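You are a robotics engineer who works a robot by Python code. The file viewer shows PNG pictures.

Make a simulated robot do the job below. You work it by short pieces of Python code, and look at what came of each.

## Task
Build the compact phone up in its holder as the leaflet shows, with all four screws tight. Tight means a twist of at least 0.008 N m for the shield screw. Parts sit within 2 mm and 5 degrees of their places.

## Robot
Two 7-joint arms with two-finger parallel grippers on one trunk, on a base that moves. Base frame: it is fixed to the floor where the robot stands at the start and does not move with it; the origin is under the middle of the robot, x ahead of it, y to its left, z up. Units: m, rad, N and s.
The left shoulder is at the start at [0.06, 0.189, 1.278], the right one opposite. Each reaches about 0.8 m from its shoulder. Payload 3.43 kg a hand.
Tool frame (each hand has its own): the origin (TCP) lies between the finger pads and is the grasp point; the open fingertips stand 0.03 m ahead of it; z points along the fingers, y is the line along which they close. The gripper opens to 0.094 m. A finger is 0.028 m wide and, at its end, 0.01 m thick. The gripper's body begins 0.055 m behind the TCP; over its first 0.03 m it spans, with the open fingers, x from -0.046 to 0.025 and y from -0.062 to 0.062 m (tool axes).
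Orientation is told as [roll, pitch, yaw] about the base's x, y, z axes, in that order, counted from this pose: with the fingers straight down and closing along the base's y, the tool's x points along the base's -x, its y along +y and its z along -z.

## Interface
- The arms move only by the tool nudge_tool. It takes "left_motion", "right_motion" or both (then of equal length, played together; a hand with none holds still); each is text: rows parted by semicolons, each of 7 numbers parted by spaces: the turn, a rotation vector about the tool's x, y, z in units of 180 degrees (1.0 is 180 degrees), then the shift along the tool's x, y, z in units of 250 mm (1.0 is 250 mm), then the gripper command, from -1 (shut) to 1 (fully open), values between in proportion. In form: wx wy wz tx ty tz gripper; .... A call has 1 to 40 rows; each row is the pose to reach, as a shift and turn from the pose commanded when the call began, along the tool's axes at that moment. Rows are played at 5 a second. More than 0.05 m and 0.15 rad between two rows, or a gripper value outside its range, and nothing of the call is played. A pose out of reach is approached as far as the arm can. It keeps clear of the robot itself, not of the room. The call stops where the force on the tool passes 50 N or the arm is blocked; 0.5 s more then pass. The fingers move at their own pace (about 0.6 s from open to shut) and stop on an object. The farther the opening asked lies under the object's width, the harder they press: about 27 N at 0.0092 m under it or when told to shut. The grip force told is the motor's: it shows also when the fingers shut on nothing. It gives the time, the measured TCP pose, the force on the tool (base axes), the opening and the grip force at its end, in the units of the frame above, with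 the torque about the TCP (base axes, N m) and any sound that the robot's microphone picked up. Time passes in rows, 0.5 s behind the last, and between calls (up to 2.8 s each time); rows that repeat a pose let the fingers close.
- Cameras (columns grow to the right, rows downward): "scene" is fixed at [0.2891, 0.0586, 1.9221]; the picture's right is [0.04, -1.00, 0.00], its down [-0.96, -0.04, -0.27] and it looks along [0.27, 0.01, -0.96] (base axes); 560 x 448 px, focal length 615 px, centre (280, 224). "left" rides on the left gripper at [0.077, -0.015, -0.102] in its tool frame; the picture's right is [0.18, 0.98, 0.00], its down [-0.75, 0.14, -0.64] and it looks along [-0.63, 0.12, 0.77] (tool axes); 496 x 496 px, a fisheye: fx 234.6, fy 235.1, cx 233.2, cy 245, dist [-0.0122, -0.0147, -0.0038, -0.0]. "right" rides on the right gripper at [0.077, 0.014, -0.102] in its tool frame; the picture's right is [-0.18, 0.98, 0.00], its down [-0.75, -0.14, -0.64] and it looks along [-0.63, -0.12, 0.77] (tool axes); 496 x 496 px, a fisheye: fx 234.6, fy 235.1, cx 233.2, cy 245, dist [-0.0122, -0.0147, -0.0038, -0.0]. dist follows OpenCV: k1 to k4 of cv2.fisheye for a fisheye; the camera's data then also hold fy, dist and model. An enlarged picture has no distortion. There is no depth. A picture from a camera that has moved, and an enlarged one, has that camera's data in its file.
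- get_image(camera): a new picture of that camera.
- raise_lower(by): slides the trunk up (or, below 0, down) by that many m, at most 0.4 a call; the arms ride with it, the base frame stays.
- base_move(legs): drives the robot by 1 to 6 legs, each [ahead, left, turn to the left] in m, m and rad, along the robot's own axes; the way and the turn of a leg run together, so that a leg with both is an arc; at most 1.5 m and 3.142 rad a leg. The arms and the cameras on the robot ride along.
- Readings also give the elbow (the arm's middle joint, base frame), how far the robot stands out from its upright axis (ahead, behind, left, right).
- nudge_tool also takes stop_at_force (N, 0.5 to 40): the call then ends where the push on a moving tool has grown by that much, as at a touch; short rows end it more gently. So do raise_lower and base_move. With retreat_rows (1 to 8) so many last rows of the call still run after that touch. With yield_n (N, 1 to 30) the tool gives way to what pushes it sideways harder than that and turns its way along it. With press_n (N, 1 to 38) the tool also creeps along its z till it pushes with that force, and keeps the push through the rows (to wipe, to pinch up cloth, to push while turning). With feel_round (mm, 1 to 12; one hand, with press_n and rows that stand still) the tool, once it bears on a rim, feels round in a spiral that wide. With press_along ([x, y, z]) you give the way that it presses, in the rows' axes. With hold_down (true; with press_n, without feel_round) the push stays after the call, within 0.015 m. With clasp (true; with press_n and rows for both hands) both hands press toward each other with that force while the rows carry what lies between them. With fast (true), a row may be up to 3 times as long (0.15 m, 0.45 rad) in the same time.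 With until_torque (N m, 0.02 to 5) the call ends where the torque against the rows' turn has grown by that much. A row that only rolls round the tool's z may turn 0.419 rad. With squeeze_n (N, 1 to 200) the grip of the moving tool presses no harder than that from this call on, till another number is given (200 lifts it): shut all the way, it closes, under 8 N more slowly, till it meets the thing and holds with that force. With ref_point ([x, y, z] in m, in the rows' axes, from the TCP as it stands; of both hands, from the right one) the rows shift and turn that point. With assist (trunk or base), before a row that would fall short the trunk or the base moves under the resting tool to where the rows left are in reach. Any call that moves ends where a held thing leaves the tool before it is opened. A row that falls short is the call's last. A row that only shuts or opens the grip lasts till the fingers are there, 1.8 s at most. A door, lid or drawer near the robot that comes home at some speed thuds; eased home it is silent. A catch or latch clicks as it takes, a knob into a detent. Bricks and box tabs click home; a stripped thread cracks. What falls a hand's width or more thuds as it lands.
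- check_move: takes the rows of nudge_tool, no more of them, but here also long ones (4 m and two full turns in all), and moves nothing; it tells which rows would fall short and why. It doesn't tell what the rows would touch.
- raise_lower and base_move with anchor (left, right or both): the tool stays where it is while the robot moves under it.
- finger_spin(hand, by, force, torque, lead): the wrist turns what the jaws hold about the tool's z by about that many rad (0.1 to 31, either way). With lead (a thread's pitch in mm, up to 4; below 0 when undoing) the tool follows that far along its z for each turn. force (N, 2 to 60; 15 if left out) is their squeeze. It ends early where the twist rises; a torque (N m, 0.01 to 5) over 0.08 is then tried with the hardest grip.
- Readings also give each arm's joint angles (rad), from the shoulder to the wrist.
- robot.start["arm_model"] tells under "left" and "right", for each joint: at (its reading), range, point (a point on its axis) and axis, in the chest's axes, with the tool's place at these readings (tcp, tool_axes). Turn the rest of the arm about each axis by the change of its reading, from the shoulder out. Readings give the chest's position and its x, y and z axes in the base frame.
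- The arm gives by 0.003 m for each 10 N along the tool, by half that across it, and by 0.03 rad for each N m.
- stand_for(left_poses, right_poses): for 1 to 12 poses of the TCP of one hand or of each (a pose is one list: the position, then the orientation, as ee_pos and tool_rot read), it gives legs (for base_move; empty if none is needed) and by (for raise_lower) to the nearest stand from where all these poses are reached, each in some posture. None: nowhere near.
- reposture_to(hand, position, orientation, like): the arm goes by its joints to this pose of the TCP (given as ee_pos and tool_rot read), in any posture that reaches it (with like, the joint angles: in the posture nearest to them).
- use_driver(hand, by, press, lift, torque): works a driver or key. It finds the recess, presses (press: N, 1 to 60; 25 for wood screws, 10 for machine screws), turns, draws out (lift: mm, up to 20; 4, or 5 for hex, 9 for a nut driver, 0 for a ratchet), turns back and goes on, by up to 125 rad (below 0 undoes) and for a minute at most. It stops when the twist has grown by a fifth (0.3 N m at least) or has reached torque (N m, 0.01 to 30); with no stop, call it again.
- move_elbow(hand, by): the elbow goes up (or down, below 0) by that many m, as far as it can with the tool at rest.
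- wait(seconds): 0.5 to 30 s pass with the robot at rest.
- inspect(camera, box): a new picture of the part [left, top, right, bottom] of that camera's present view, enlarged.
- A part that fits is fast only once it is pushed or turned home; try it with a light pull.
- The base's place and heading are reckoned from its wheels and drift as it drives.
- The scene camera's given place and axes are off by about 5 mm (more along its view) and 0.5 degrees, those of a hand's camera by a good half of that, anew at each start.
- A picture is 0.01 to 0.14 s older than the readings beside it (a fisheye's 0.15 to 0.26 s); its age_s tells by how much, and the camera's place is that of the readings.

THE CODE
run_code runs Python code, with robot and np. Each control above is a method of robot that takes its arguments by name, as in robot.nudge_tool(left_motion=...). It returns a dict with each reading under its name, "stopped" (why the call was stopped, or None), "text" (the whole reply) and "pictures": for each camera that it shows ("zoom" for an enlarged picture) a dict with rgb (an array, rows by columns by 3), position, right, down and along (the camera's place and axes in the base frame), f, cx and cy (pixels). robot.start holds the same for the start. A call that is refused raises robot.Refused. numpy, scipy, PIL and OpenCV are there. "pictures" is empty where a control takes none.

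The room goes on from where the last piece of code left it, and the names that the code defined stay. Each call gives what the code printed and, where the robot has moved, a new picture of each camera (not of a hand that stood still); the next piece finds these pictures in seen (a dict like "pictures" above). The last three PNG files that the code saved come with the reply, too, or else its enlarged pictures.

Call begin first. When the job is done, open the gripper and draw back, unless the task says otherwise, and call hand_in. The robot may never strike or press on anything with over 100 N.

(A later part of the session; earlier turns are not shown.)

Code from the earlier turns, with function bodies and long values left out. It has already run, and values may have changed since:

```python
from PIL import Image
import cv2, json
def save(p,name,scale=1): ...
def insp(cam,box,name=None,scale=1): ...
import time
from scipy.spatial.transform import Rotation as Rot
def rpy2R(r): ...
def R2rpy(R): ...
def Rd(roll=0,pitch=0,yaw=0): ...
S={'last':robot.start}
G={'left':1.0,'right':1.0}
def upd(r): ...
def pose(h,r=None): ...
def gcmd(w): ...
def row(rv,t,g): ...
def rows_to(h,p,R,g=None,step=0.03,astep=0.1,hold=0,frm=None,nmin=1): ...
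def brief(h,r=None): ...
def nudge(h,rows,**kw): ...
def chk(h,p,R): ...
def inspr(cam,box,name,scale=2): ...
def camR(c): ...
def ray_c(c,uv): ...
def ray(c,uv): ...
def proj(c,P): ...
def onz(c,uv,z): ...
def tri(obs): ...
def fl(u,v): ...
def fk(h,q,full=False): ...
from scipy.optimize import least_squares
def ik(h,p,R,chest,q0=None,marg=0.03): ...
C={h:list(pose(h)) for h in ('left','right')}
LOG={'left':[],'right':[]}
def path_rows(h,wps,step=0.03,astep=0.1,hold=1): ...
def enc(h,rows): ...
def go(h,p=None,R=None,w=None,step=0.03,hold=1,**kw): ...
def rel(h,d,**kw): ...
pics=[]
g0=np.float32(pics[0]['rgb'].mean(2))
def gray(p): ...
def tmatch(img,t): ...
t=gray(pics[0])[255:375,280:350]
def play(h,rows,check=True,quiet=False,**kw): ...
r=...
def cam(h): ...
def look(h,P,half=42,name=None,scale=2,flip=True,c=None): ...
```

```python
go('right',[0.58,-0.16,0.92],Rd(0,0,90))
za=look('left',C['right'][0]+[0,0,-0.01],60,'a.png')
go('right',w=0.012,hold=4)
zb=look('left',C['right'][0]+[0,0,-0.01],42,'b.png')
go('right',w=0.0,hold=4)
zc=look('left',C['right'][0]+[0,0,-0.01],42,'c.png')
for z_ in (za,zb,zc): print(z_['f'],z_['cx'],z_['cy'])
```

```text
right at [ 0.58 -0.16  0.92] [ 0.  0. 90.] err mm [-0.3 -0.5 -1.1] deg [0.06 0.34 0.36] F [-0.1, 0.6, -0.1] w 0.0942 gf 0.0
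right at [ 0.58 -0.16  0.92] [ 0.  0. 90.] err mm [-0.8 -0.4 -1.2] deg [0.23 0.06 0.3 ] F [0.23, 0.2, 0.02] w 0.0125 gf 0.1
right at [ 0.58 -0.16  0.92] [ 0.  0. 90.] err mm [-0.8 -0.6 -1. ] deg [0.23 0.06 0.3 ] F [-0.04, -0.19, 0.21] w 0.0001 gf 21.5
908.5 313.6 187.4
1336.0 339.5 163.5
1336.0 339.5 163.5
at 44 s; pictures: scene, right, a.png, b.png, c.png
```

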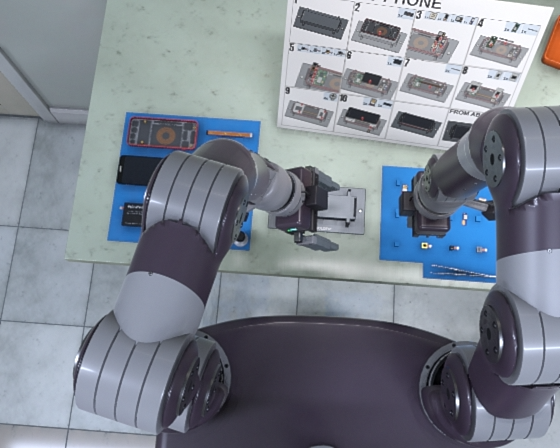

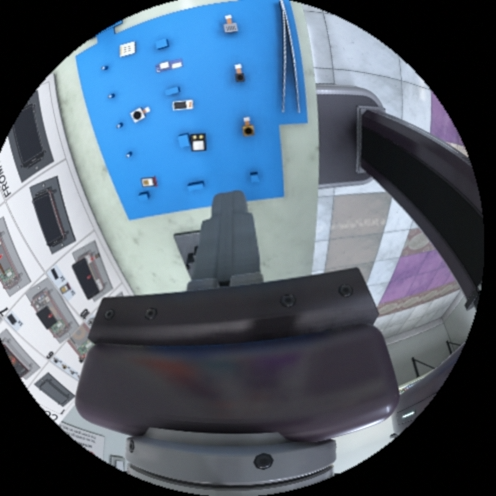

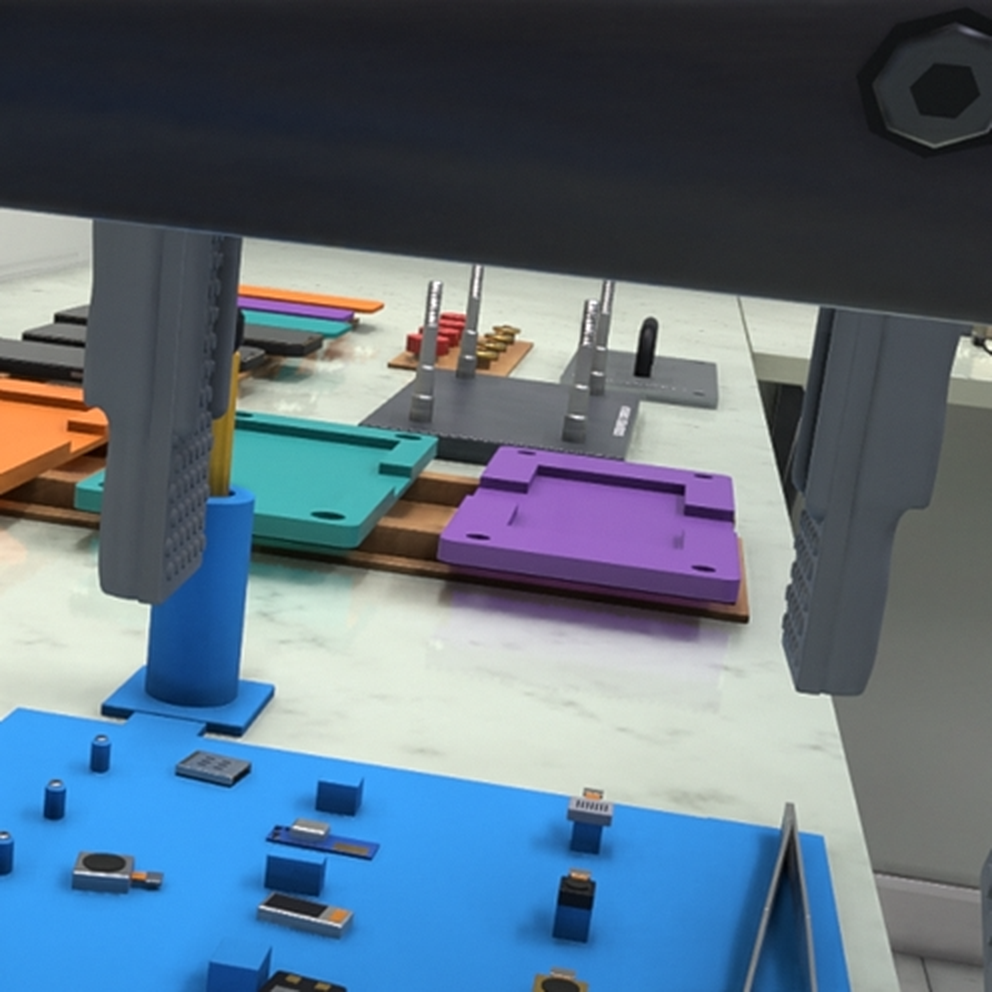

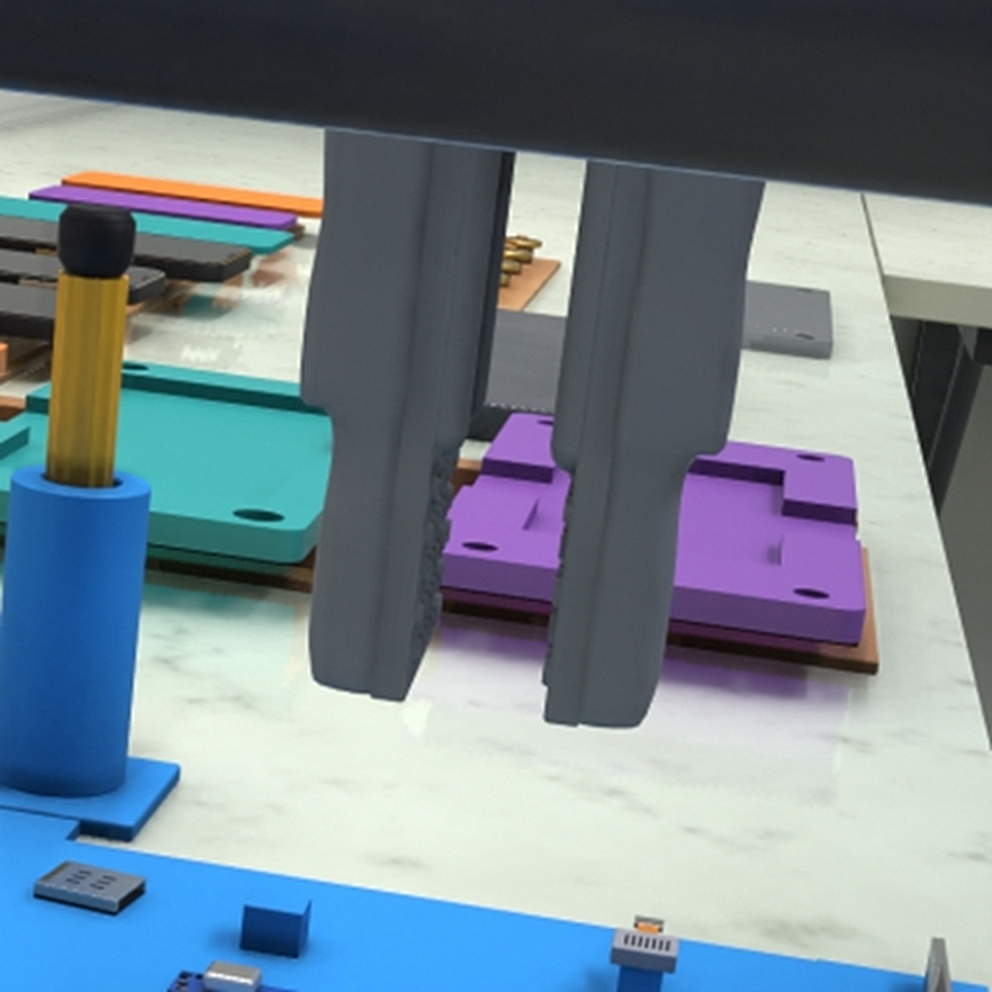

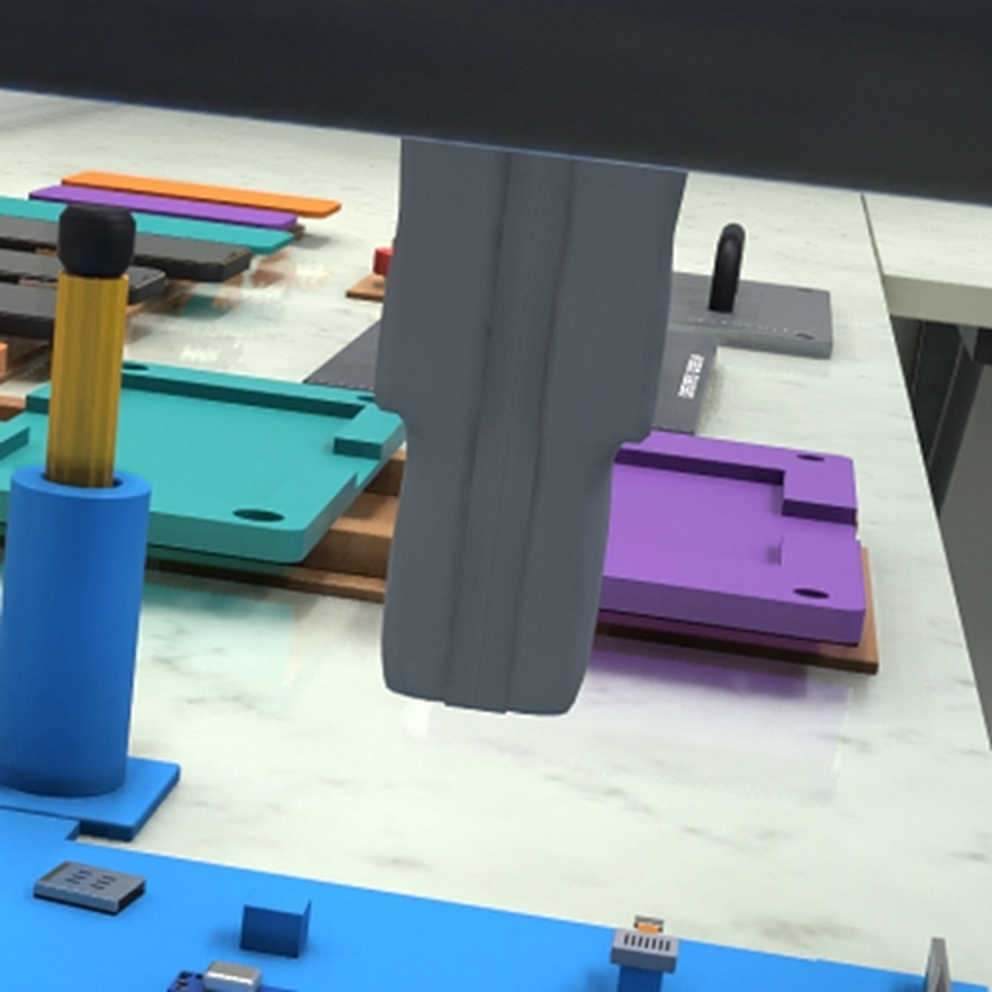

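```python
go('right',[0.62,-0.24,0.95],Rd(0,0,0),w=0.094)
go('left',[0.60,0.15,0.97],Rd(0,-15,-45))
go('left',[0.68,0.25,0.95],Rd(0,0,0))
from PIL import ImageDraw
def ortho(c,ctr,size,res=0.0002,yaw=0,interp=cv2.INTER_CUBIC):
    # picture up = +x, picture left = +y ; size=(x extent,y extent)
    if np.isscalar(size): size=(size,size)
    H=int(round(size[0]/res)); W=int(round(size[1]/res))
    a=-(np.arange(H)-(H-1)/2)*res; b=-(np.arange(W)-(W-1)/2)*res
    A,B=np.meshgrid(a,b,indexing='ij'); cs,sn=np.cos(yaw),np.sin(yaw)
    P=np.stack([ctr[0]+A*cs-B*sn,ctr[1]+A*sn+B*cs,np.full_like(A,ctr[2])],-1)
    uv=proj(c,P).astype(np.float32)
    return cv2.remap(c['rgb'],uv[...,0]-PO,uv[...,1]-PO,interp,borderValue=0)
PO=0.5
def grid(im,ctr,res,step=0.01,lab=1,col=(255,255,0),full=False):
    im=Image.fromarray(im); d=ImageDraw.Draw(im,'RGBA'); W,H=im.size
    for k in range(int(np.ceil((ctr[0]-H/2*res)/step)),int(np.floor((ctr[0]+H/2*res)/step))+1):
        v=(H-1)/2-(k*step-ctr[0])/res; d.line([(0,v),(W if full else 10,v)],fill=col+(110 if full else 255,))
        if k%lab==0: d.text((12,v-5),'%g'%round(k*step*1e3,1),fill=col)
    for k in range(int(np.ceil((ctr[1]-W/2*res)/step)),int(np.floor((ctr[1]+W/2*res)/step))+1):
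        u=(W-1)/2-(k*step-ctr[1])/res; d.line([(u,0),(u,H if full else 10)],fill=col+(110 if full else 255,))
        if k%lab==0: d.text((u-10,12),'%g'%round(k*step*1e3,1),fill=col)
    return np.array(im)
cr=cam('right'); cl=cam('left')
zr=look('right',[0.62,-0.24,0.79],110,c=cr); zl=look('left',[0.68,0.25,0.79],120,c=cl)
ctr=[0.62,-0.24,0.793]; save(grid(ortho(zr,ctr,(0.24,0.26),0.00025),ctr,0.00025,0.02,full=True),'a.png')
ctr=[0.69,0.26,0.797]; save(grid(ortho(zl,ctr,(0.30,0.30),0.0003),ctr,0.0003,0.02,full=True),'b.png')
```

```text
right at [ 0.62 -0.24  0.95] [-0.  0.  0.] err mm [ 1.4 -1.9  0.4] deg [ 0.29  0.17 -0.12] F [0.3, 0.6, -0.3] w 0.0935 gf 0.1
left at [0.6  0.15 0.97] [ -0. -15. -45.] err mm [ 0.3 -0.5  1.5] deg [ 0.03 -0.13 -0.12] F [0.1, 0.2, 1.3] w 0.094 gf 0.1
left at [0.68 0.25 0.95] [ 0.  0. -0.] err mm [ 1.  -1.   1.1] deg [-0.11  0.29 -0.23] F [-0.5, -0.1, -0.9] w 0.094 gf 0.0
at 52 s; pictures: scene, right, left, a.png, b.png
```

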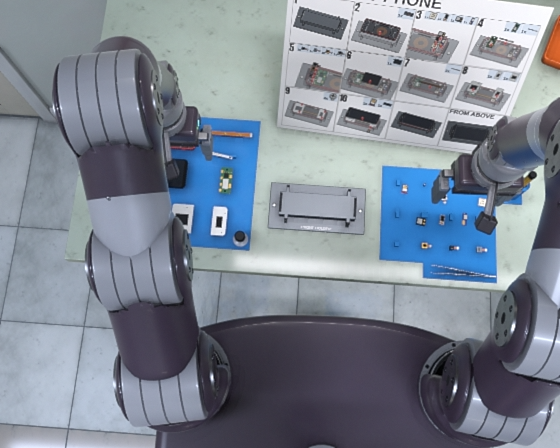

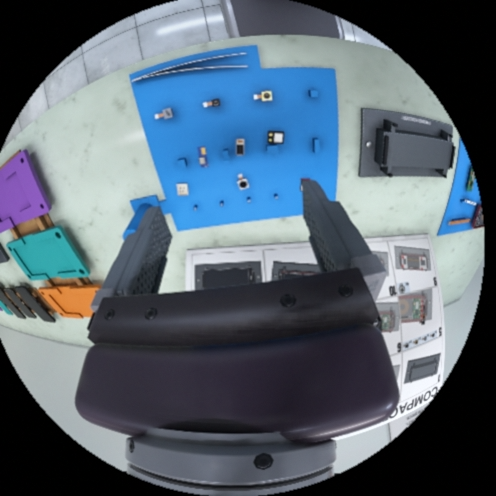

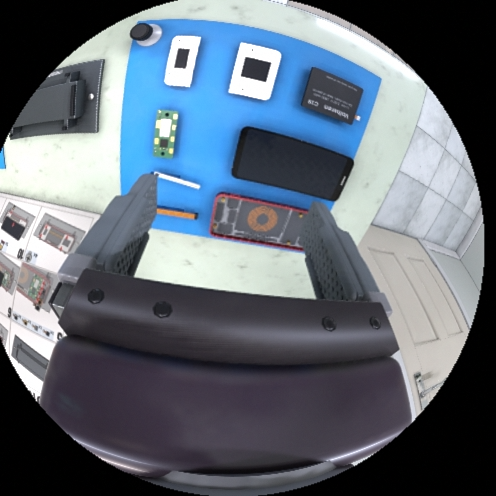

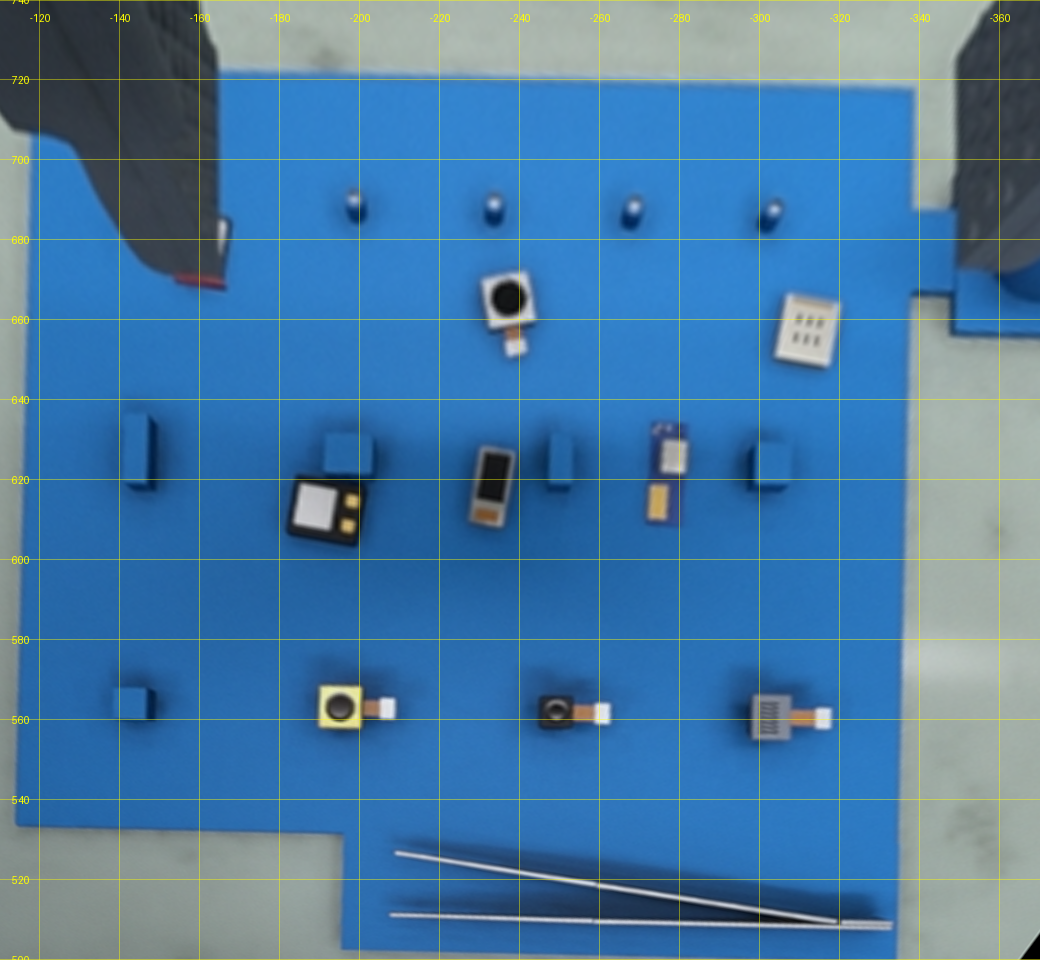

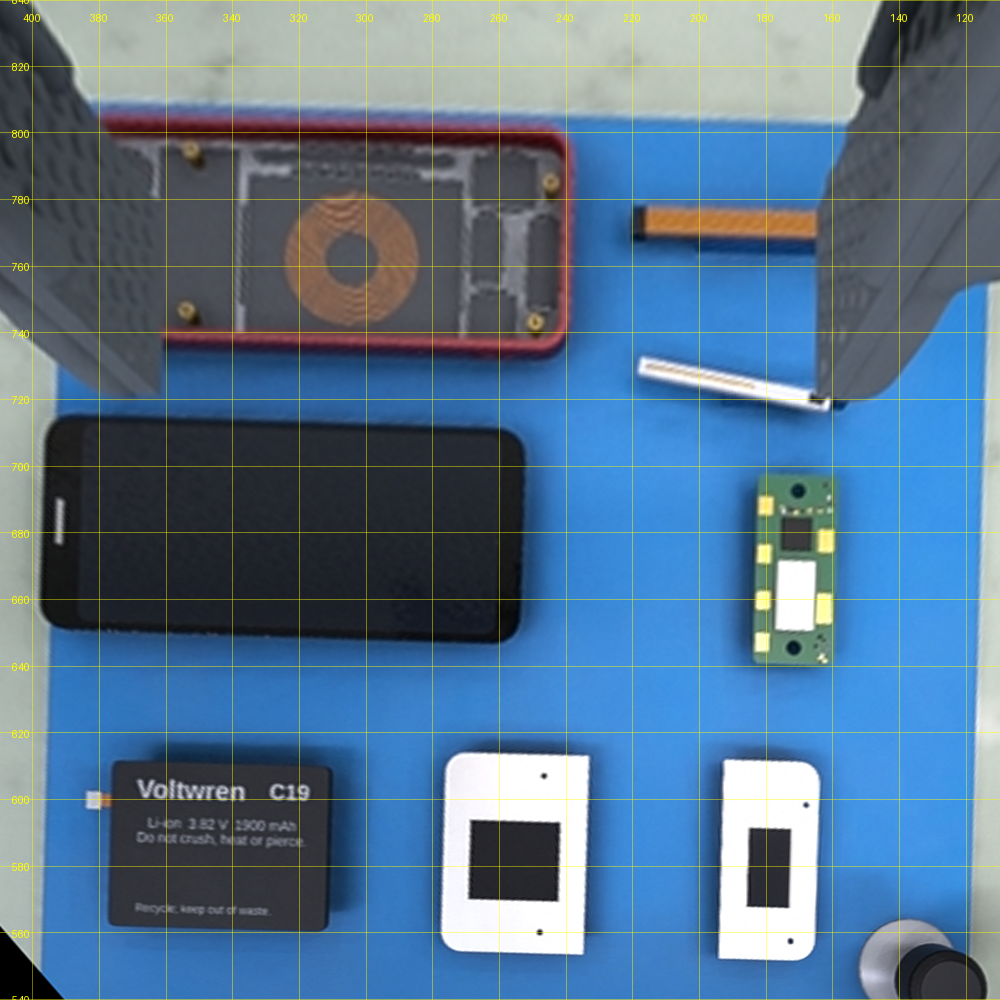

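```python
FE={'right':dict(disc=([0.665,-0.237,0.797],0.011),spk=([0.613,-0.189,0.796],0.014),vib=([0.619,-0.2335,0.796],0.010),port=([0.614,-0.2745,0.794],0.011),cage=([0.657,-0.312,0.796],0.012),ear=([0.5605,-0.303,0.803],0.009),m1=([0.5335,-0.1145,0.793],0.012),m3=([0.532,-0.196,0.793],0.012),m2=([0.718,-0.338,0.793],0.012)),
 'left':dict(shA=([0.582,0.2555,0.80],0.032),shB=([0.5795,0.179,0.80],0.028),c19=([0.602,0.323,0.80],0.014),volt=([0.6025,0.36,0.80],0.016),chip=([0.675,0.171,0.80],0.014),coil=([0.762,0.304,0.797],0.03),rib=([0.773,0.216,0.80],0.014),slot=([0.683,0.392,0.80],0.018))}
VIEWS={'left':[],'right':[]}
def visible(c,P):
    u,v=proj(c,P); q=(np.array(P)-c['position'])@camR(c)
    return q[2]/np.linalg.norm(q)>0.62 and v<262 and 42<u<454 and v>30
def grab(h):
    c=cam(h); zs={}
    for n,(P,s) in FE[h].items():
        if visible(c,P): zs[n]=look(h,P,42,c=c)
    VIEWS[h].append(dict(c=c,z=zs,C=(C[h][0].copy(),C[h][1].copy()),m=pose(h),q=S['last'][h+'_joint angles']))
    return len(zs)
t0=time.time()
go('left',[0.64,0.30,0.95],quiet=True)
for v in [(0.62,-0.24,0.95,0,0,0),(0.62,-0.22,0.87,0,0,0),(0.63,-0.24,0.95,0,0,45),(0.61,-0.22,0.95,0,0,90),(0.61,-0.22,0.88,0,0,90),(0.61,-0.22,0.93,0,0,135),(0.62,-0.22,0.92,0,0,45),(0.62,-0.22,0.92,0,0,-45),(0.61,-0.24,0.93,0,0,-90),(0.64,-0.22,0.95,0,0,-30),(0.66,-0.24,0.93,0,-25,0),(0.58,-0.24,0.92,0,20,0),(0.62,-0.2,0.93,20,0,0),(0.62,-0.25,0.94,-20,0,0),(0.60,-0.24,0.95,0,0,0)]:
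    try:
        go('right',v[:3],Rd(*v[3:]),hold=3,quiet=True); print(v,grab('right'))
    except RuntimeError as e: print(v,e)
print(time.time()-t0)
save(np.zeros((8,8,3),np.uint8),'a.png')
```

```text
(0.62, -0.24, 0.95, 0, 0, 0) 9
(0.62, -0.22, 0.87, 0, 0, 0) 7
(0.63, -0.24, 0.95, 0, 0, 45) 9
(0.61, -0.22, 0.95, 0, 0, 90) 9
(0.61, -0.22, 0.88, 0, 0, 90) 8
(0.61, -0.22, 0.93, 0, 0, 135) 8
(0.62, -0.22, 0.92, 0, 0, 45) 9
(0.62, -0.22, 0.92, 0, 0, -45) 7
(0.61, -0.24, 0.93, 0, 0, -90) 9
(0.64, -0.22, 0.95, 0, 0, -30) 8
(0.66, -0.24, 0.93, 0, -25, 0) 6
(0.58, -0.24, 0.92, 0, 20, 0) right hand would fall short: row 4, 5, 6, 7, 8, 9, 10, 11 (row 4: the arm can't take that pose from this posture; short by 0.009 m and 0.087 rad; another posture of the arm reaches the last pose; with assist the robot looks for a place from which the rows are in reach)
(0.62, -0.2, 0.93, 20, 0, 0) 8
(0.62, -0.25, 0.94, -20, 0, 0) right hand would fall short: row 4, 5, 6, 7, 8, 9, 10 (row 4: joint 5 at its end (1 is at the shoulder); short by 0.008 m and 0.105 rad; another posture of the arm reaches the last pose; with assist the robot looks for a place from which the rows are in reach)
(0.6, -0.24, 0.95, 0, 0, 0) right hand would fall short: row 4, 5, 6, 7 (row 4: joint 5 at its end (1 is at the shoulder); short by 0.008 m and 0.052 rad; another posture of the arm reaches the last pose; with assist the robot looks for a place from which the rows are in reach)
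134.46763348579407
at 81 s; pictures: scene, right, left, a.png
```

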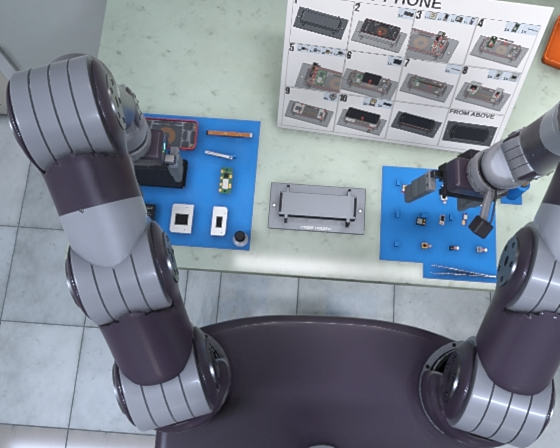

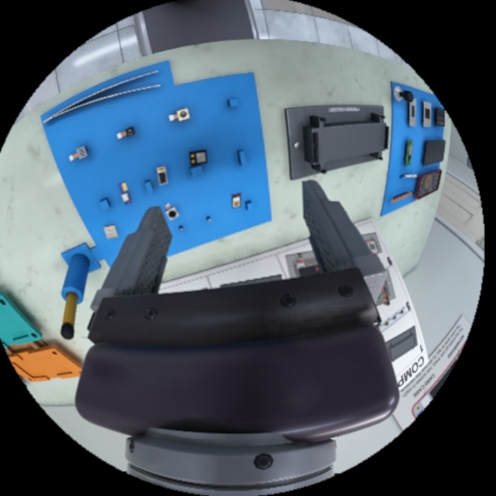

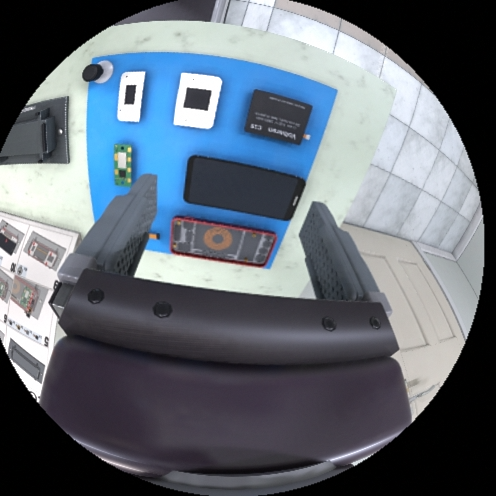

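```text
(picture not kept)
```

```python
for v in [(0.68,0.25,0.95,0,0,0),(0.68,0.27,0.89,0,0,0),(0.66,0.26,0.95,0,0,45),(0.66,0.27,0.95,0,0,90),(0.66,0.28,0.90,0,0,80),(0.68,0.25,0.92,0,0,30),(0.68,0.25,0.92,0,0,-45),(0.66,0.24,0.95,0,0,-90),(0.66,0.22,0.89,0,0,-90),(0.66,0.25,0.94,0,0,-125),(0.68,0.25,0.95,0,0,-50),(0.72,0.26,0.93,0,-25,0),(0.63,0.26,0.92,0,20,0),(0.68,0.29,0.93,20,0,0),(0.68,0.24,0.94,-20,0,0),(0.74,0.30,0.92,0,0,0)]:
    try:
        go('left',v[:3],Rd(*v[3:]),hold=3,quiet=True); print(v,grab('left'))
    except RuntimeError as e: print(v,e)
for h in C:
    e=np.array([l[2]-l[0] for l in LOG[h]]); print(h,e.mean(0)*1e3,e.std(0)*1e3)
save(np.zeros((8,8,3),np.uint8),'a.png')
```

```text
(0.68, 0.25, 0.95, 0, 0, 0) 8
(0.68, 0.27, 0.89, 0, 0, 0) 7
(0.66, 0.26, 0.95, 0, 0, 45) 8
(0.66, 0.27, 0.95, 0, 0, 90) 8
(0.66, 0.28, 0.9, 0, 0, 80) 8
(0.68, 0.25, 0.92, 0, 0, 30) 8
(0.68, 0.25, 0.92, 0, 0, -45) 7
(0.66, 0.24, 0.95, 0, 0, -90) 7
(0.66, 0.22, 0.89, 0, 0, -90) 6
(0.66, 0.25, 0.94, 0, 0, -125) 7
(0.68, 0.25, 0.95, 0, 0, -50) 8
(0.72, 0.26, 0.93, 0, -25, 0) 4
(0.63, 0.26, 0.92, 0, 20, 0) 5
(0.68, 0.29, 0.93, 20, 0, 0) 7
(0.68, 0.24, 0.94, -20, 0, 0) 8
(0.74, 0.3, 0.92, 0, 0, 0) 4
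left [ 0.1714 -1.0714  0.4952] [0.8719 0.4929 0.6283]
right [ 0.6195 -1.4927 -0.2195] [0.8434 0.688  0.711 ]
at 116 s; pictures: scene, left, a.png
```

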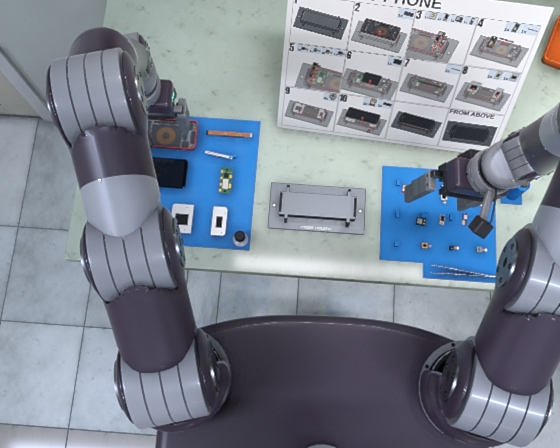

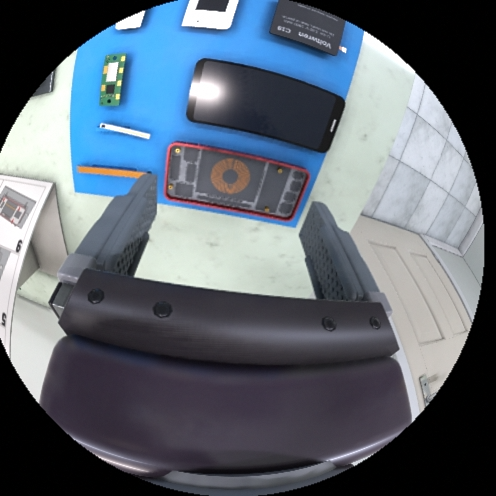

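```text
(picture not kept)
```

```python
def with_pose(c,R,p):
    d=dict(c); d['position']=p; d['right'],d['down'],d['along']=R[:,0],R[:,1],R[:,2]; return d
def orthon(R):
    U,_,Vt=np.linalg.svd(R); return U@Vt
D={'left':np.zeros(6),'right':np.zeros(6),'scene':np.zeros(6)}
MN={}
for h in ('left','right'):
    Rs=[v['m'][1].T@orthon(camR(v['c'])) for v in VIEWS[h]]; ps=[v['m'][1].T@(v['c']['position']-v['m'][0]) for v in VIEWS[h]]
    MN[h]=(orthon(np.mean(Rs,0)),np.mean(ps,0)); print(h,MN[h][1],np.std(ps,0),np.degrees(np.std([Rot.from_matrix(x@MN[h][0].T).as_rotvec() for x in Rs],0)))
def fix(c,h,d=None,e=None):
    d=D[h] if d is None else d
    R=orthon(camR(c)); p=np.array(c['position'],float)
    if h!='scene': tcp=p-R@MN[h][0].T@MN[h][1]
    p=p+R@d[3:]; R=R@Rot.from_rotvec(d[:3]).as_matrix()
    if e is not None:
        E=Rot.from_rotvec(e[:3]).as_matrix(); p=tcp+E@(p-tcp)+e[3:]; R=E@R
    return with_pose(c,R,p)
def match_patch(cref,c,P,s,search=0.006,res=0.0001):
    t=np.float32(ortho(cref,P,s,res)); n=int(round(search/res)); im=np.float32(ortho(c,P,s+2*n*res,res))
    t=cv2.GaussianBlur(t,(0,0),1.5); im=cv2.GaussianBlur(im,(0,0),1.5)
    a,m=tmatch(im,t); return np.array(P)+np.array([-(a[1]-n)*res,-(a[0]-n)*res,0]),m
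def ba(h,iters=3):
    names=list(FE[h]); X={n:np.array(FE[h][n][0],float) for n in names}; V=VIEWS[h]; E=np.zeros((len(V),6)); d=D[h].copy()
    for it in range(iters):
        obs=[]
        for n in names:
            cref=fix(V[0]['z'][n],h,d,E[0])
            for i,v in enumerate(V):
                if n in v['z']:
                    c=fix(v['z'][n],h,d,E[i]); Q,m=match_patch(cref,c,X[n],FE[h][n][1],0.008 if it==0 else 0.003)
                    if m>0.85: obs.append((i,names.index(n),ray_c(c,proj(c,Q))))
        oi=np.array([o[0] for o in obs]); oj=np.array([o[1] for o in obs]); od=np.array([o[2] for o in obs])
        def f(x,raw=False):
            d=x[:6]; E=x[6:6+6*len(V)].reshape(-1,6); P=x[6+6*len(V):].reshape(-1,3)
            cs=[fix(v['c'],h,d,E[i]) for i,v in enumerate(V)]
            Rs=np.array([camR(c) for c in cs]); ps=np.array([c['position'] for c in cs])
            q=np.einsum('ni,nij->nj',P[oj]-ps[oi],Rs[oi]); q/=np.linalg.norm(q,axis=1)[:,None]
            r=(q-od)/0.0004
            if raw: return r
            r=r/np.sqrt(np.sqrt(1+(r**2).sum(1)/4))[:,None]
            return np.r_[r.ravel(),(E/np.array([0.0015]*3+[0.0004]*3)).ravel(),d/np.array([0.01]*3+[0.005]*3)]
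        s=least_squares(f,np.r_[d,E.ravel(),np.array([X[n] for n in names]).ravel()],x_scale=1e-3)
        d=s.x[:6]; E=s.x[6:6+6*len(V)].reshape(-1,6); P=s.x[6+6*len(V):].reshape(-1,3); X=dict(zip(names,P))
        r=np.linalg.norm(f(s.x,True),axis=1); print(h,it,len(obs),'med',np.median(r).round(2),'max',r.max().round(1),'d',np.degrees(d[:3]),d[3:]*1e3)
    cov=np.linalg.inv(s.jac.T@s.jac); sd=np.sqrt(np.diag(cov)); print('sd',np.degrees(sd[:3]),sd[3:6]*1e3,sd[-3:]*1e3)
    print('E sd',np.degrees(E[:,:3].std(0)),E[:,3:].std(0)*1e3)
    for n in names: print(n,X[n])
    return d,E,X
BA={}
for h in ('right','left'):
    BA[h]=ba(h); D[h]=BA[h][0]
```

```text
left [ 0.0777 -0.0143 -0.1018] [0.0009 0.0009 0.0008] [0.0823 0.0566 0.0869]
right [ 0.0778  0.0139 -0.1017] [0.0011 0.0008 0.0006] [0.06   0.0739 0.0894]
right 0 89 med 0.44 max 3.5 d [-0.1084 -0.1088 -0.1105] [ 1.2443 -3.0547 -1.6314]
right 1 91 med 0.42 max 2.9 d [-0.1156 -0.0876 -0.0997] [ 1.1361 -3.1015 -1.7596]
right 2 91 med 0.44 max 2.9 d [-0.1168 -0.089  -0.1004] [ 1.1424 -3.1076 -1.7645]
sd [0.0579 0.1312 0.1451] [0.3569 0.6162 0.6862] [0.5892 0.5616 1.2719]
E sd [0.0411 0.0562 0.0568] [0.6994 0.3078 0.5512]
disc [ 0.6586 -0.2353  0.8029]
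spk [ 0.6078 -0.1887  0.8025]
vib [ 0.6138 -0.2319  0.8018]
port [ 0.6091 -0.2719  0.7994]
cage [ 0.6514 -0.3085  0.8014]
ear [ 0.5568 -0.2992  0.8095]
m1 [ 0.5303 -0.1152  0.7975]
m3 [ 0.529  -0.195   0.7974]
m2 [ 0.711  -0.3345  0.798 ]
left 0 96 med 0.41 max 1.6 d [-0.0012  0.041  -0.0835] [-0.2385  0.6245  8.9543]
left 1 99 med 0.38 max 1.6 d [ 0.0077  0.0331 -0.0809] [-0.2148  0.6692  8.9978]
left 2 99 med 0.39 max 1.7 d [ 0.0081  0.0338 -0.0808] [-0.2173  0.6675  8.9971]
sd [0.0401 0.0857 0.0988] [0.2192 0.4331 0.4685] [0.3054 0.4842 0.9646]
E sd [0.0509 0.0552 0.0703] [0.5478 0.5001 0.5707]
shA [0.5895 0.2545 0.815 ]
shB [0.5874 0.1847 0.815 ]
c19 [0.6076 0.3149 0.8186]
volt [0.608  0.3482 0.8187]
chip [0.6738 0.1781 0.8166]
coil [0.7513 0.2981 0.8156]
rib [0.7642 0.2187 0.8143]
slot [0.6809 0.3785 0.8167]
at 116 s; pictures: none, as the robot has not moved
```

```python
for h in ('left','right'):
    d,E,X=BA[h]; a=[];b=[];c_=[]
    for i,v in enumerate(VIEWS[h]):
        t=v['c']['position']-orthon(camR(v['c']))@MN[h][0].T@MN[h][1]+E[i][3:]
        a.append(t-v['C'][0]); b.append(t-v['m'][0]); c_.append(E[i][3:])
    print(h,'vs cmd',np.std(a,0)*1e3,np.mean(a,0)*1e3,'vs ee',np.std(b,0)*1e3,'vs cam',np.std(c_,0)*1e3)
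print(S['last']['right_joint angles'])
def toolcam(c,h):
    # camera posed in the tool frame
    R=MN[h][0]; p=MN[h][1]; d=D[h]
    return with_pose(c,R@Rot.from_rotvec(d[:3]).as_matrix(),p+R@d[3:])
def draw(c,polys,scale=2,col=(255,255,0),im=None,flip=False):
    if im is None: im=Image.fromarray(c['rgb']).resize((c['rgb'].shape[1]*scale,c['rgb'].shape[0]*scale),Image.BICUBIC)
    d=ImageDraw.Draw(im)
    for pl in polys:
        uv=proj(c,np.array(pl,float))*scale-0.5
        if len(uv)==1: u,v=uv[0]; d.line([(u-4,v),(u+4,v)],fill=col); d.line([(u,v-4),(u,v+4)],fill=col)
        else: d.line([tuple(x) for x in uv],fill=col)
    return im
def fingerpolys(w):
    o=[]
    for s in (-1,1):
        y=s*w/2; y2=s*(w/2+0.01)
        o+=[[[0.014,y,0.0],[0.014,y,0.03],[-0.014,y,0.03],[-0.014,y,0]],[[0.014,y,0.03],[0.014,y2,0.03],[0.014,y2,0.005]]]
    return o
FT={}
go('left',[0.76,0.30,0.93],Rd(0,0,0))
for w in (0.07,0.04,0.015):
    r=go('left',w=w,hold=5); FT['left',w]=(insp('left',[160,150,310,300] if w>0.05 else [185,160,285,260]),r['left_gripper_width'])
for k,w in enumerate((0.07,0.04,0.015)):
    z_,ww=FT['left',w]; draw(toolcam(z_,'left'),fingerpolys(ww)).save('abc'[k]+'.png')
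```

```text
left vs cmd [0.6018 0.5868 0.5756] [-0.4597 -0.7773  0.4296] vs ee [0.6312 0.7957 0.5026] vs cam [0.5478 0.5001 0.5707]
right vs cmd [0.7812 0.6234 0.407 ] [ 0.761  -1.3294 -0.457 ] vs ee [0.6909 0.7534 0.4582] vs cam [0.6994 0.3078 0.5512]
[0.253, 0.855, -0.178, 2.288, -2.217, -0.424, 1.993]
left at [0.76 0.3  0.93] [-0.  0.  0.] err mm [-0.2 -0.9  1.2] deg [-0.06  0.17  0.06] F [0.1, -0.8, -0.2] w 0.094 gf 0.0
left at [0.76 0.3  0.93] [-0.  0.  0.] err mm [ 0.  -0.9  1.2] deg [-0.06  0.29  0.06] F [-0.23, 0.14, -0.14] w 0.07 gf 0.1
left at [0.76 0.3  0.93] [-0.  0.  0.] err mm [ 0.  -0.8  1.2] deg [-0.06  0.29  0.06] F [0.24, 0.07, -0.04] w 0.0399 gf 0.1
left at [0.76 0.3  0.93] [-0.  0.  0.] err mm [ 0.  -0.8  1.2] deg [-0.06  0.23  0.  ] F [-0.08, 0.09, 0.22] w 0.0151 gf 0.1
at 122 s; pictures: scene, left, a.png, b.png, c.png
```

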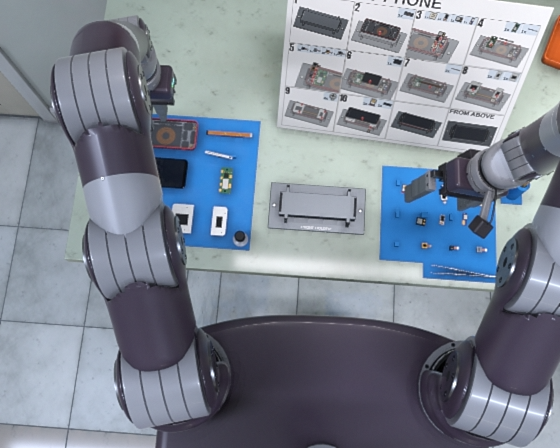

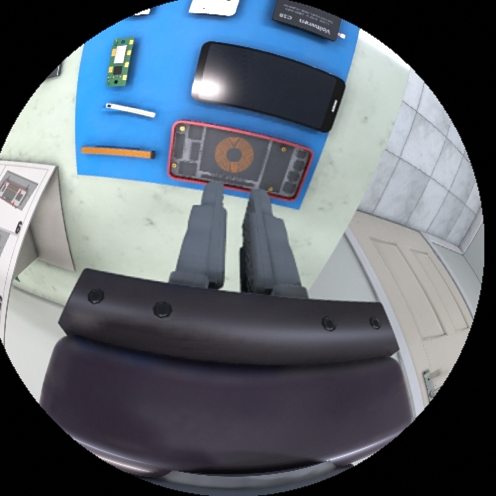

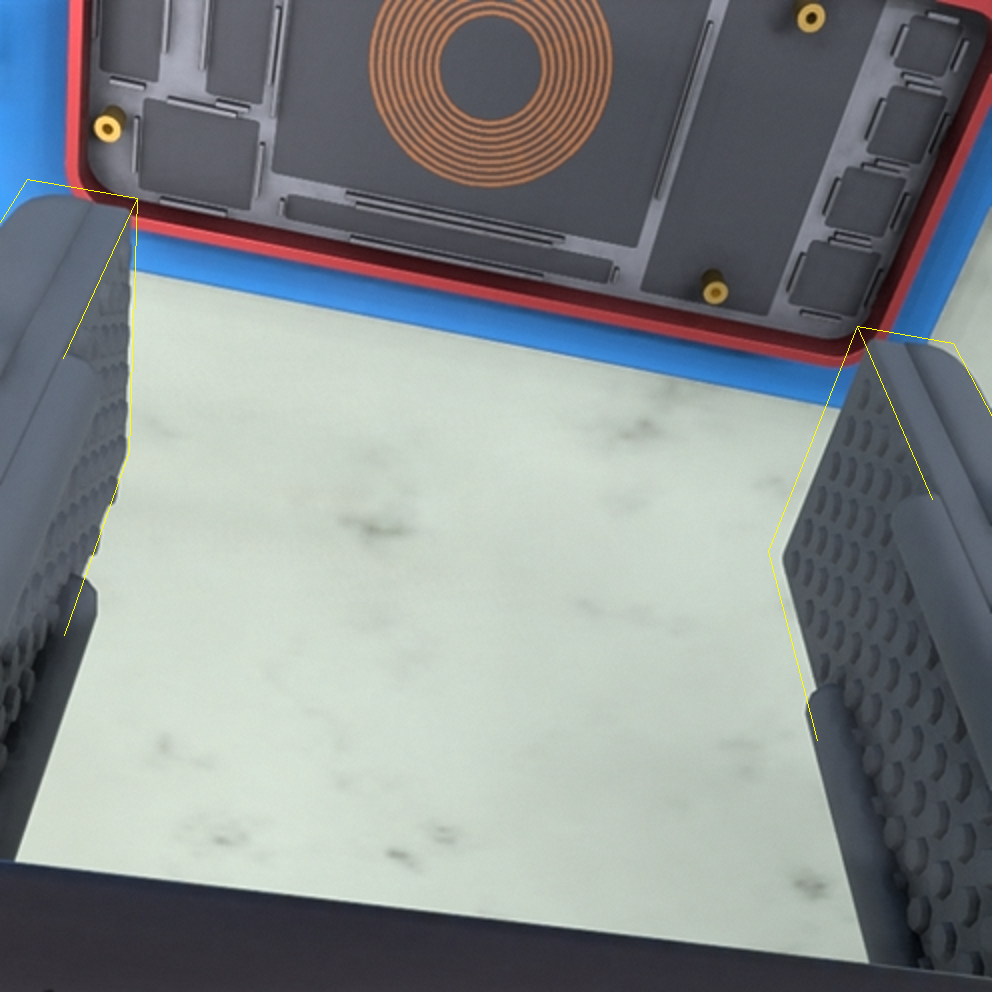

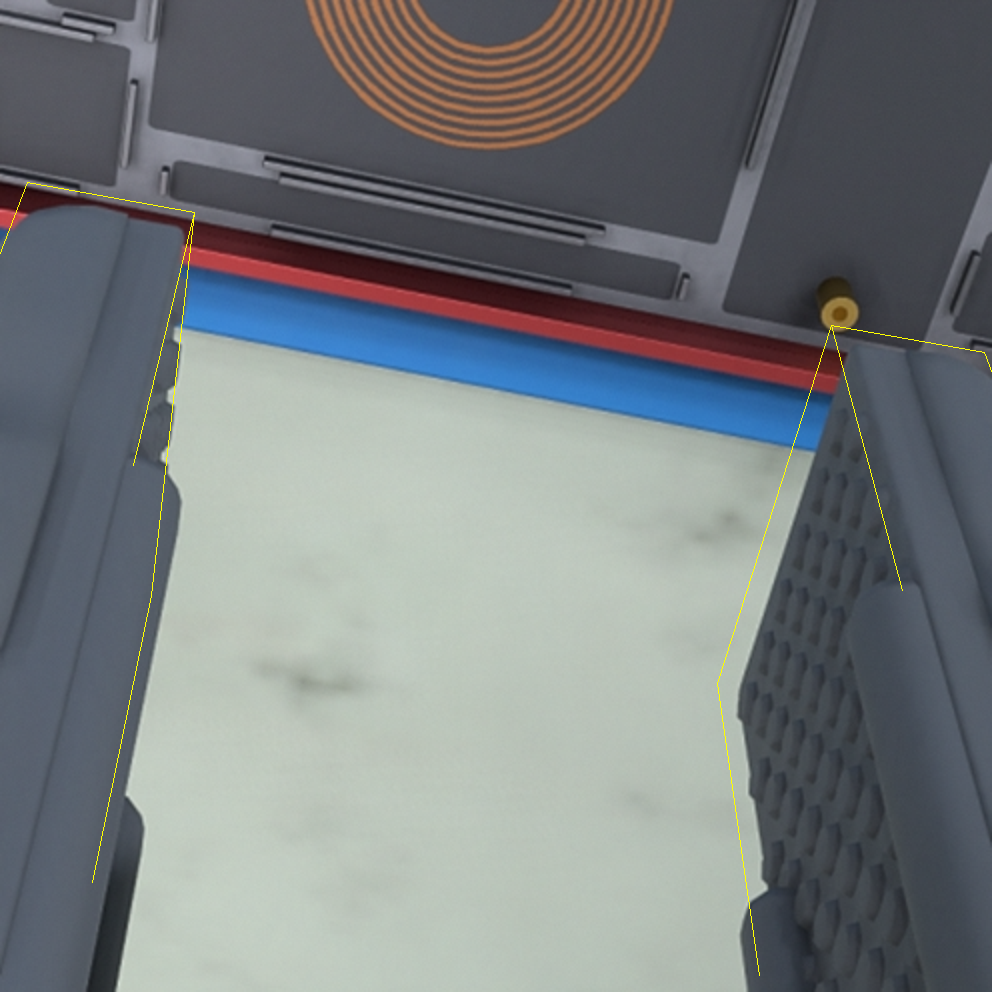

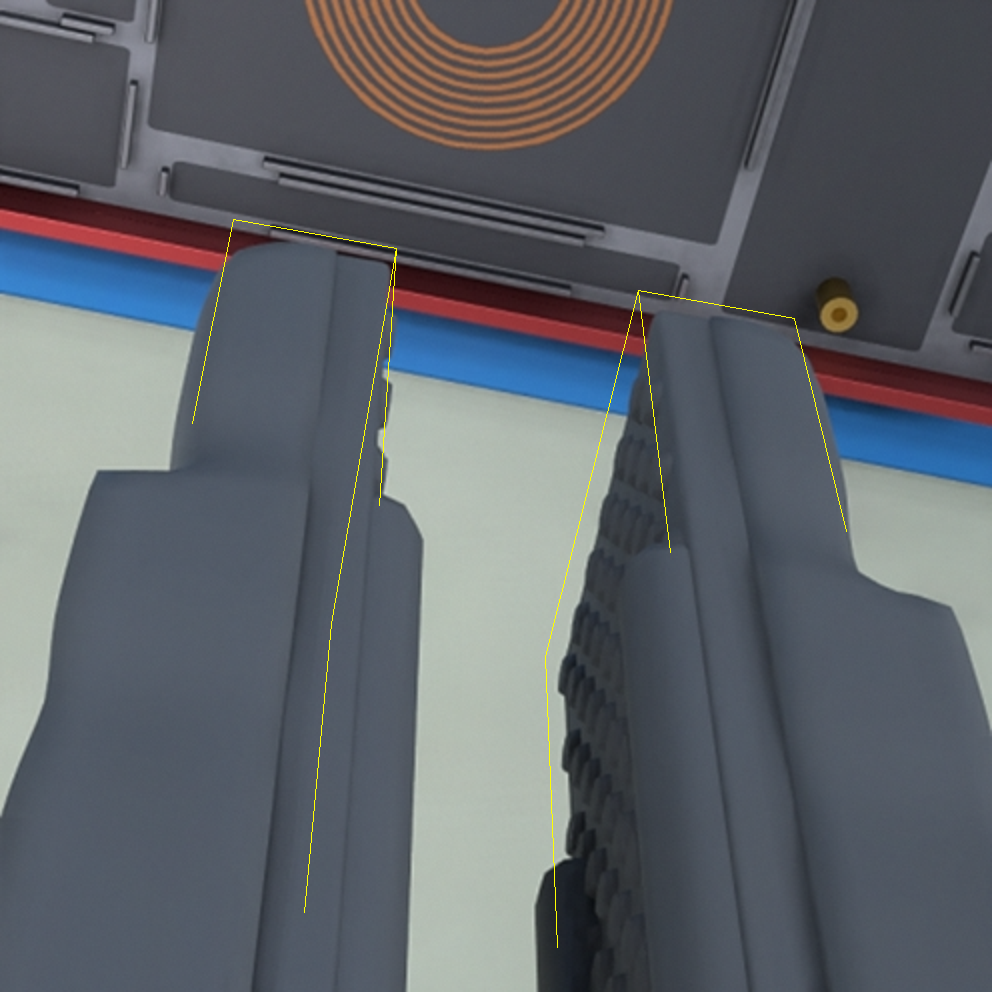

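```python
def repost(h,p,R,like=None):
    kw={} if like is None else dict(like=[float(x) for x in like])
    r=upd(robot.reposture_to(hand=h,position=[float(x) for x in p],orientation=[float(x) for x in R2rpy(R)],**kw))
    C[h]=[np.array(p,float),R.copy()]; LOG[h]=[]; brief(h); print(r[h+'_joint angles'])
    pm,Rm=pose(h)
    if np.linalg.norm(pm-p)>0.004: C[h]=[pm,Rm]
    return r
go('left',[0.70,0.30,0.95],w=0.094)
go('right',[0.58,-0.25,1.02])
repost('right',[0.58,-0.28,1.02],Rd(0,0,0),like=[0.3,0.3,0.5,1.9,0,0.45,-0.3])
go('right',[0.62,-0.24,0.93])
for w in (0.07,0.04,0.015):
    r=go('right',w=w,hold=5); FT['right',w]=(insp('right',[160,150,310,300] if w>0.05 else [185,160,285,260]),r['right_gripper_width'])
ims=[]
for k,w in enumerate((0.07,0.04,0.015)):
    z_,ww=FT['right',w]; ims.append(np.array(draw(toolcam(z_,'right'),fingerpolys(ww)))[150:800])
save(np.vstack(ims[:2]),'a.png'); save(ims[2],'b.png')
```

```text
left at [0.7  0.3  0.95] [-0.  0.  0.] err mm [-0.4 -1.1  0.3] deg [-0.06  0.11  0.  ] F [-0.5, 1.1, -0.7] w 0.0937 gf 0.0
right at [ 0.58 -0.25  1.02] [20.  0. -0.] err mm [ 0.8 -2.  -1.3] deg [-0.12  0.11  0.  ] F [0.3, -0.5, 0.9] w 0.0935 gf 0.0
right t=128.2 p [ 0.5805 -0.2795  1.0221] rpy [ 0.   -0.06 -0.17] F [0.3, -0.3, 0.3] w 0.0935 gf 0.0 stopped None
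[0.316, 0.267, 0.197, 2.231, 0.0, 0.447, -0.316]
right at [ 0.62 -0.24  0.93] [0. 0. 0.] err mm [-0.4  0.3  1.9] deg [ 0.    0.   -0.17] F [-0.2, -0.6, -0.3] w 0.0935 gf 0.0
right at [ 0.62 -0.24  0.93] [0. 0. 0.] err mm [0.5 0.2 0.9] deg [-0.06  0.23 -0.11] F [-0.06, 0.14, 0.18] w 0.0696 gf 0.0
right at [ 0.62 -0.24  0.93] [0. 0. 0.] err mm [0.5 0.4 1.1] deg [-0.06  0.23 -0.11] F [-0.03, -0.05, -0.12] w 0.0396 gf 0.1
right at [ 0.62 -0.24  0.93] [0. 0. 0.] err mm [0.3 0.  0.6] deg [-0.11  0.29 -0.11] F [-0.1, 0.07, -0.06] w 0.0145 gf 0.1
at 134 s; pictures: scene, right, left, a.png, b.png
```

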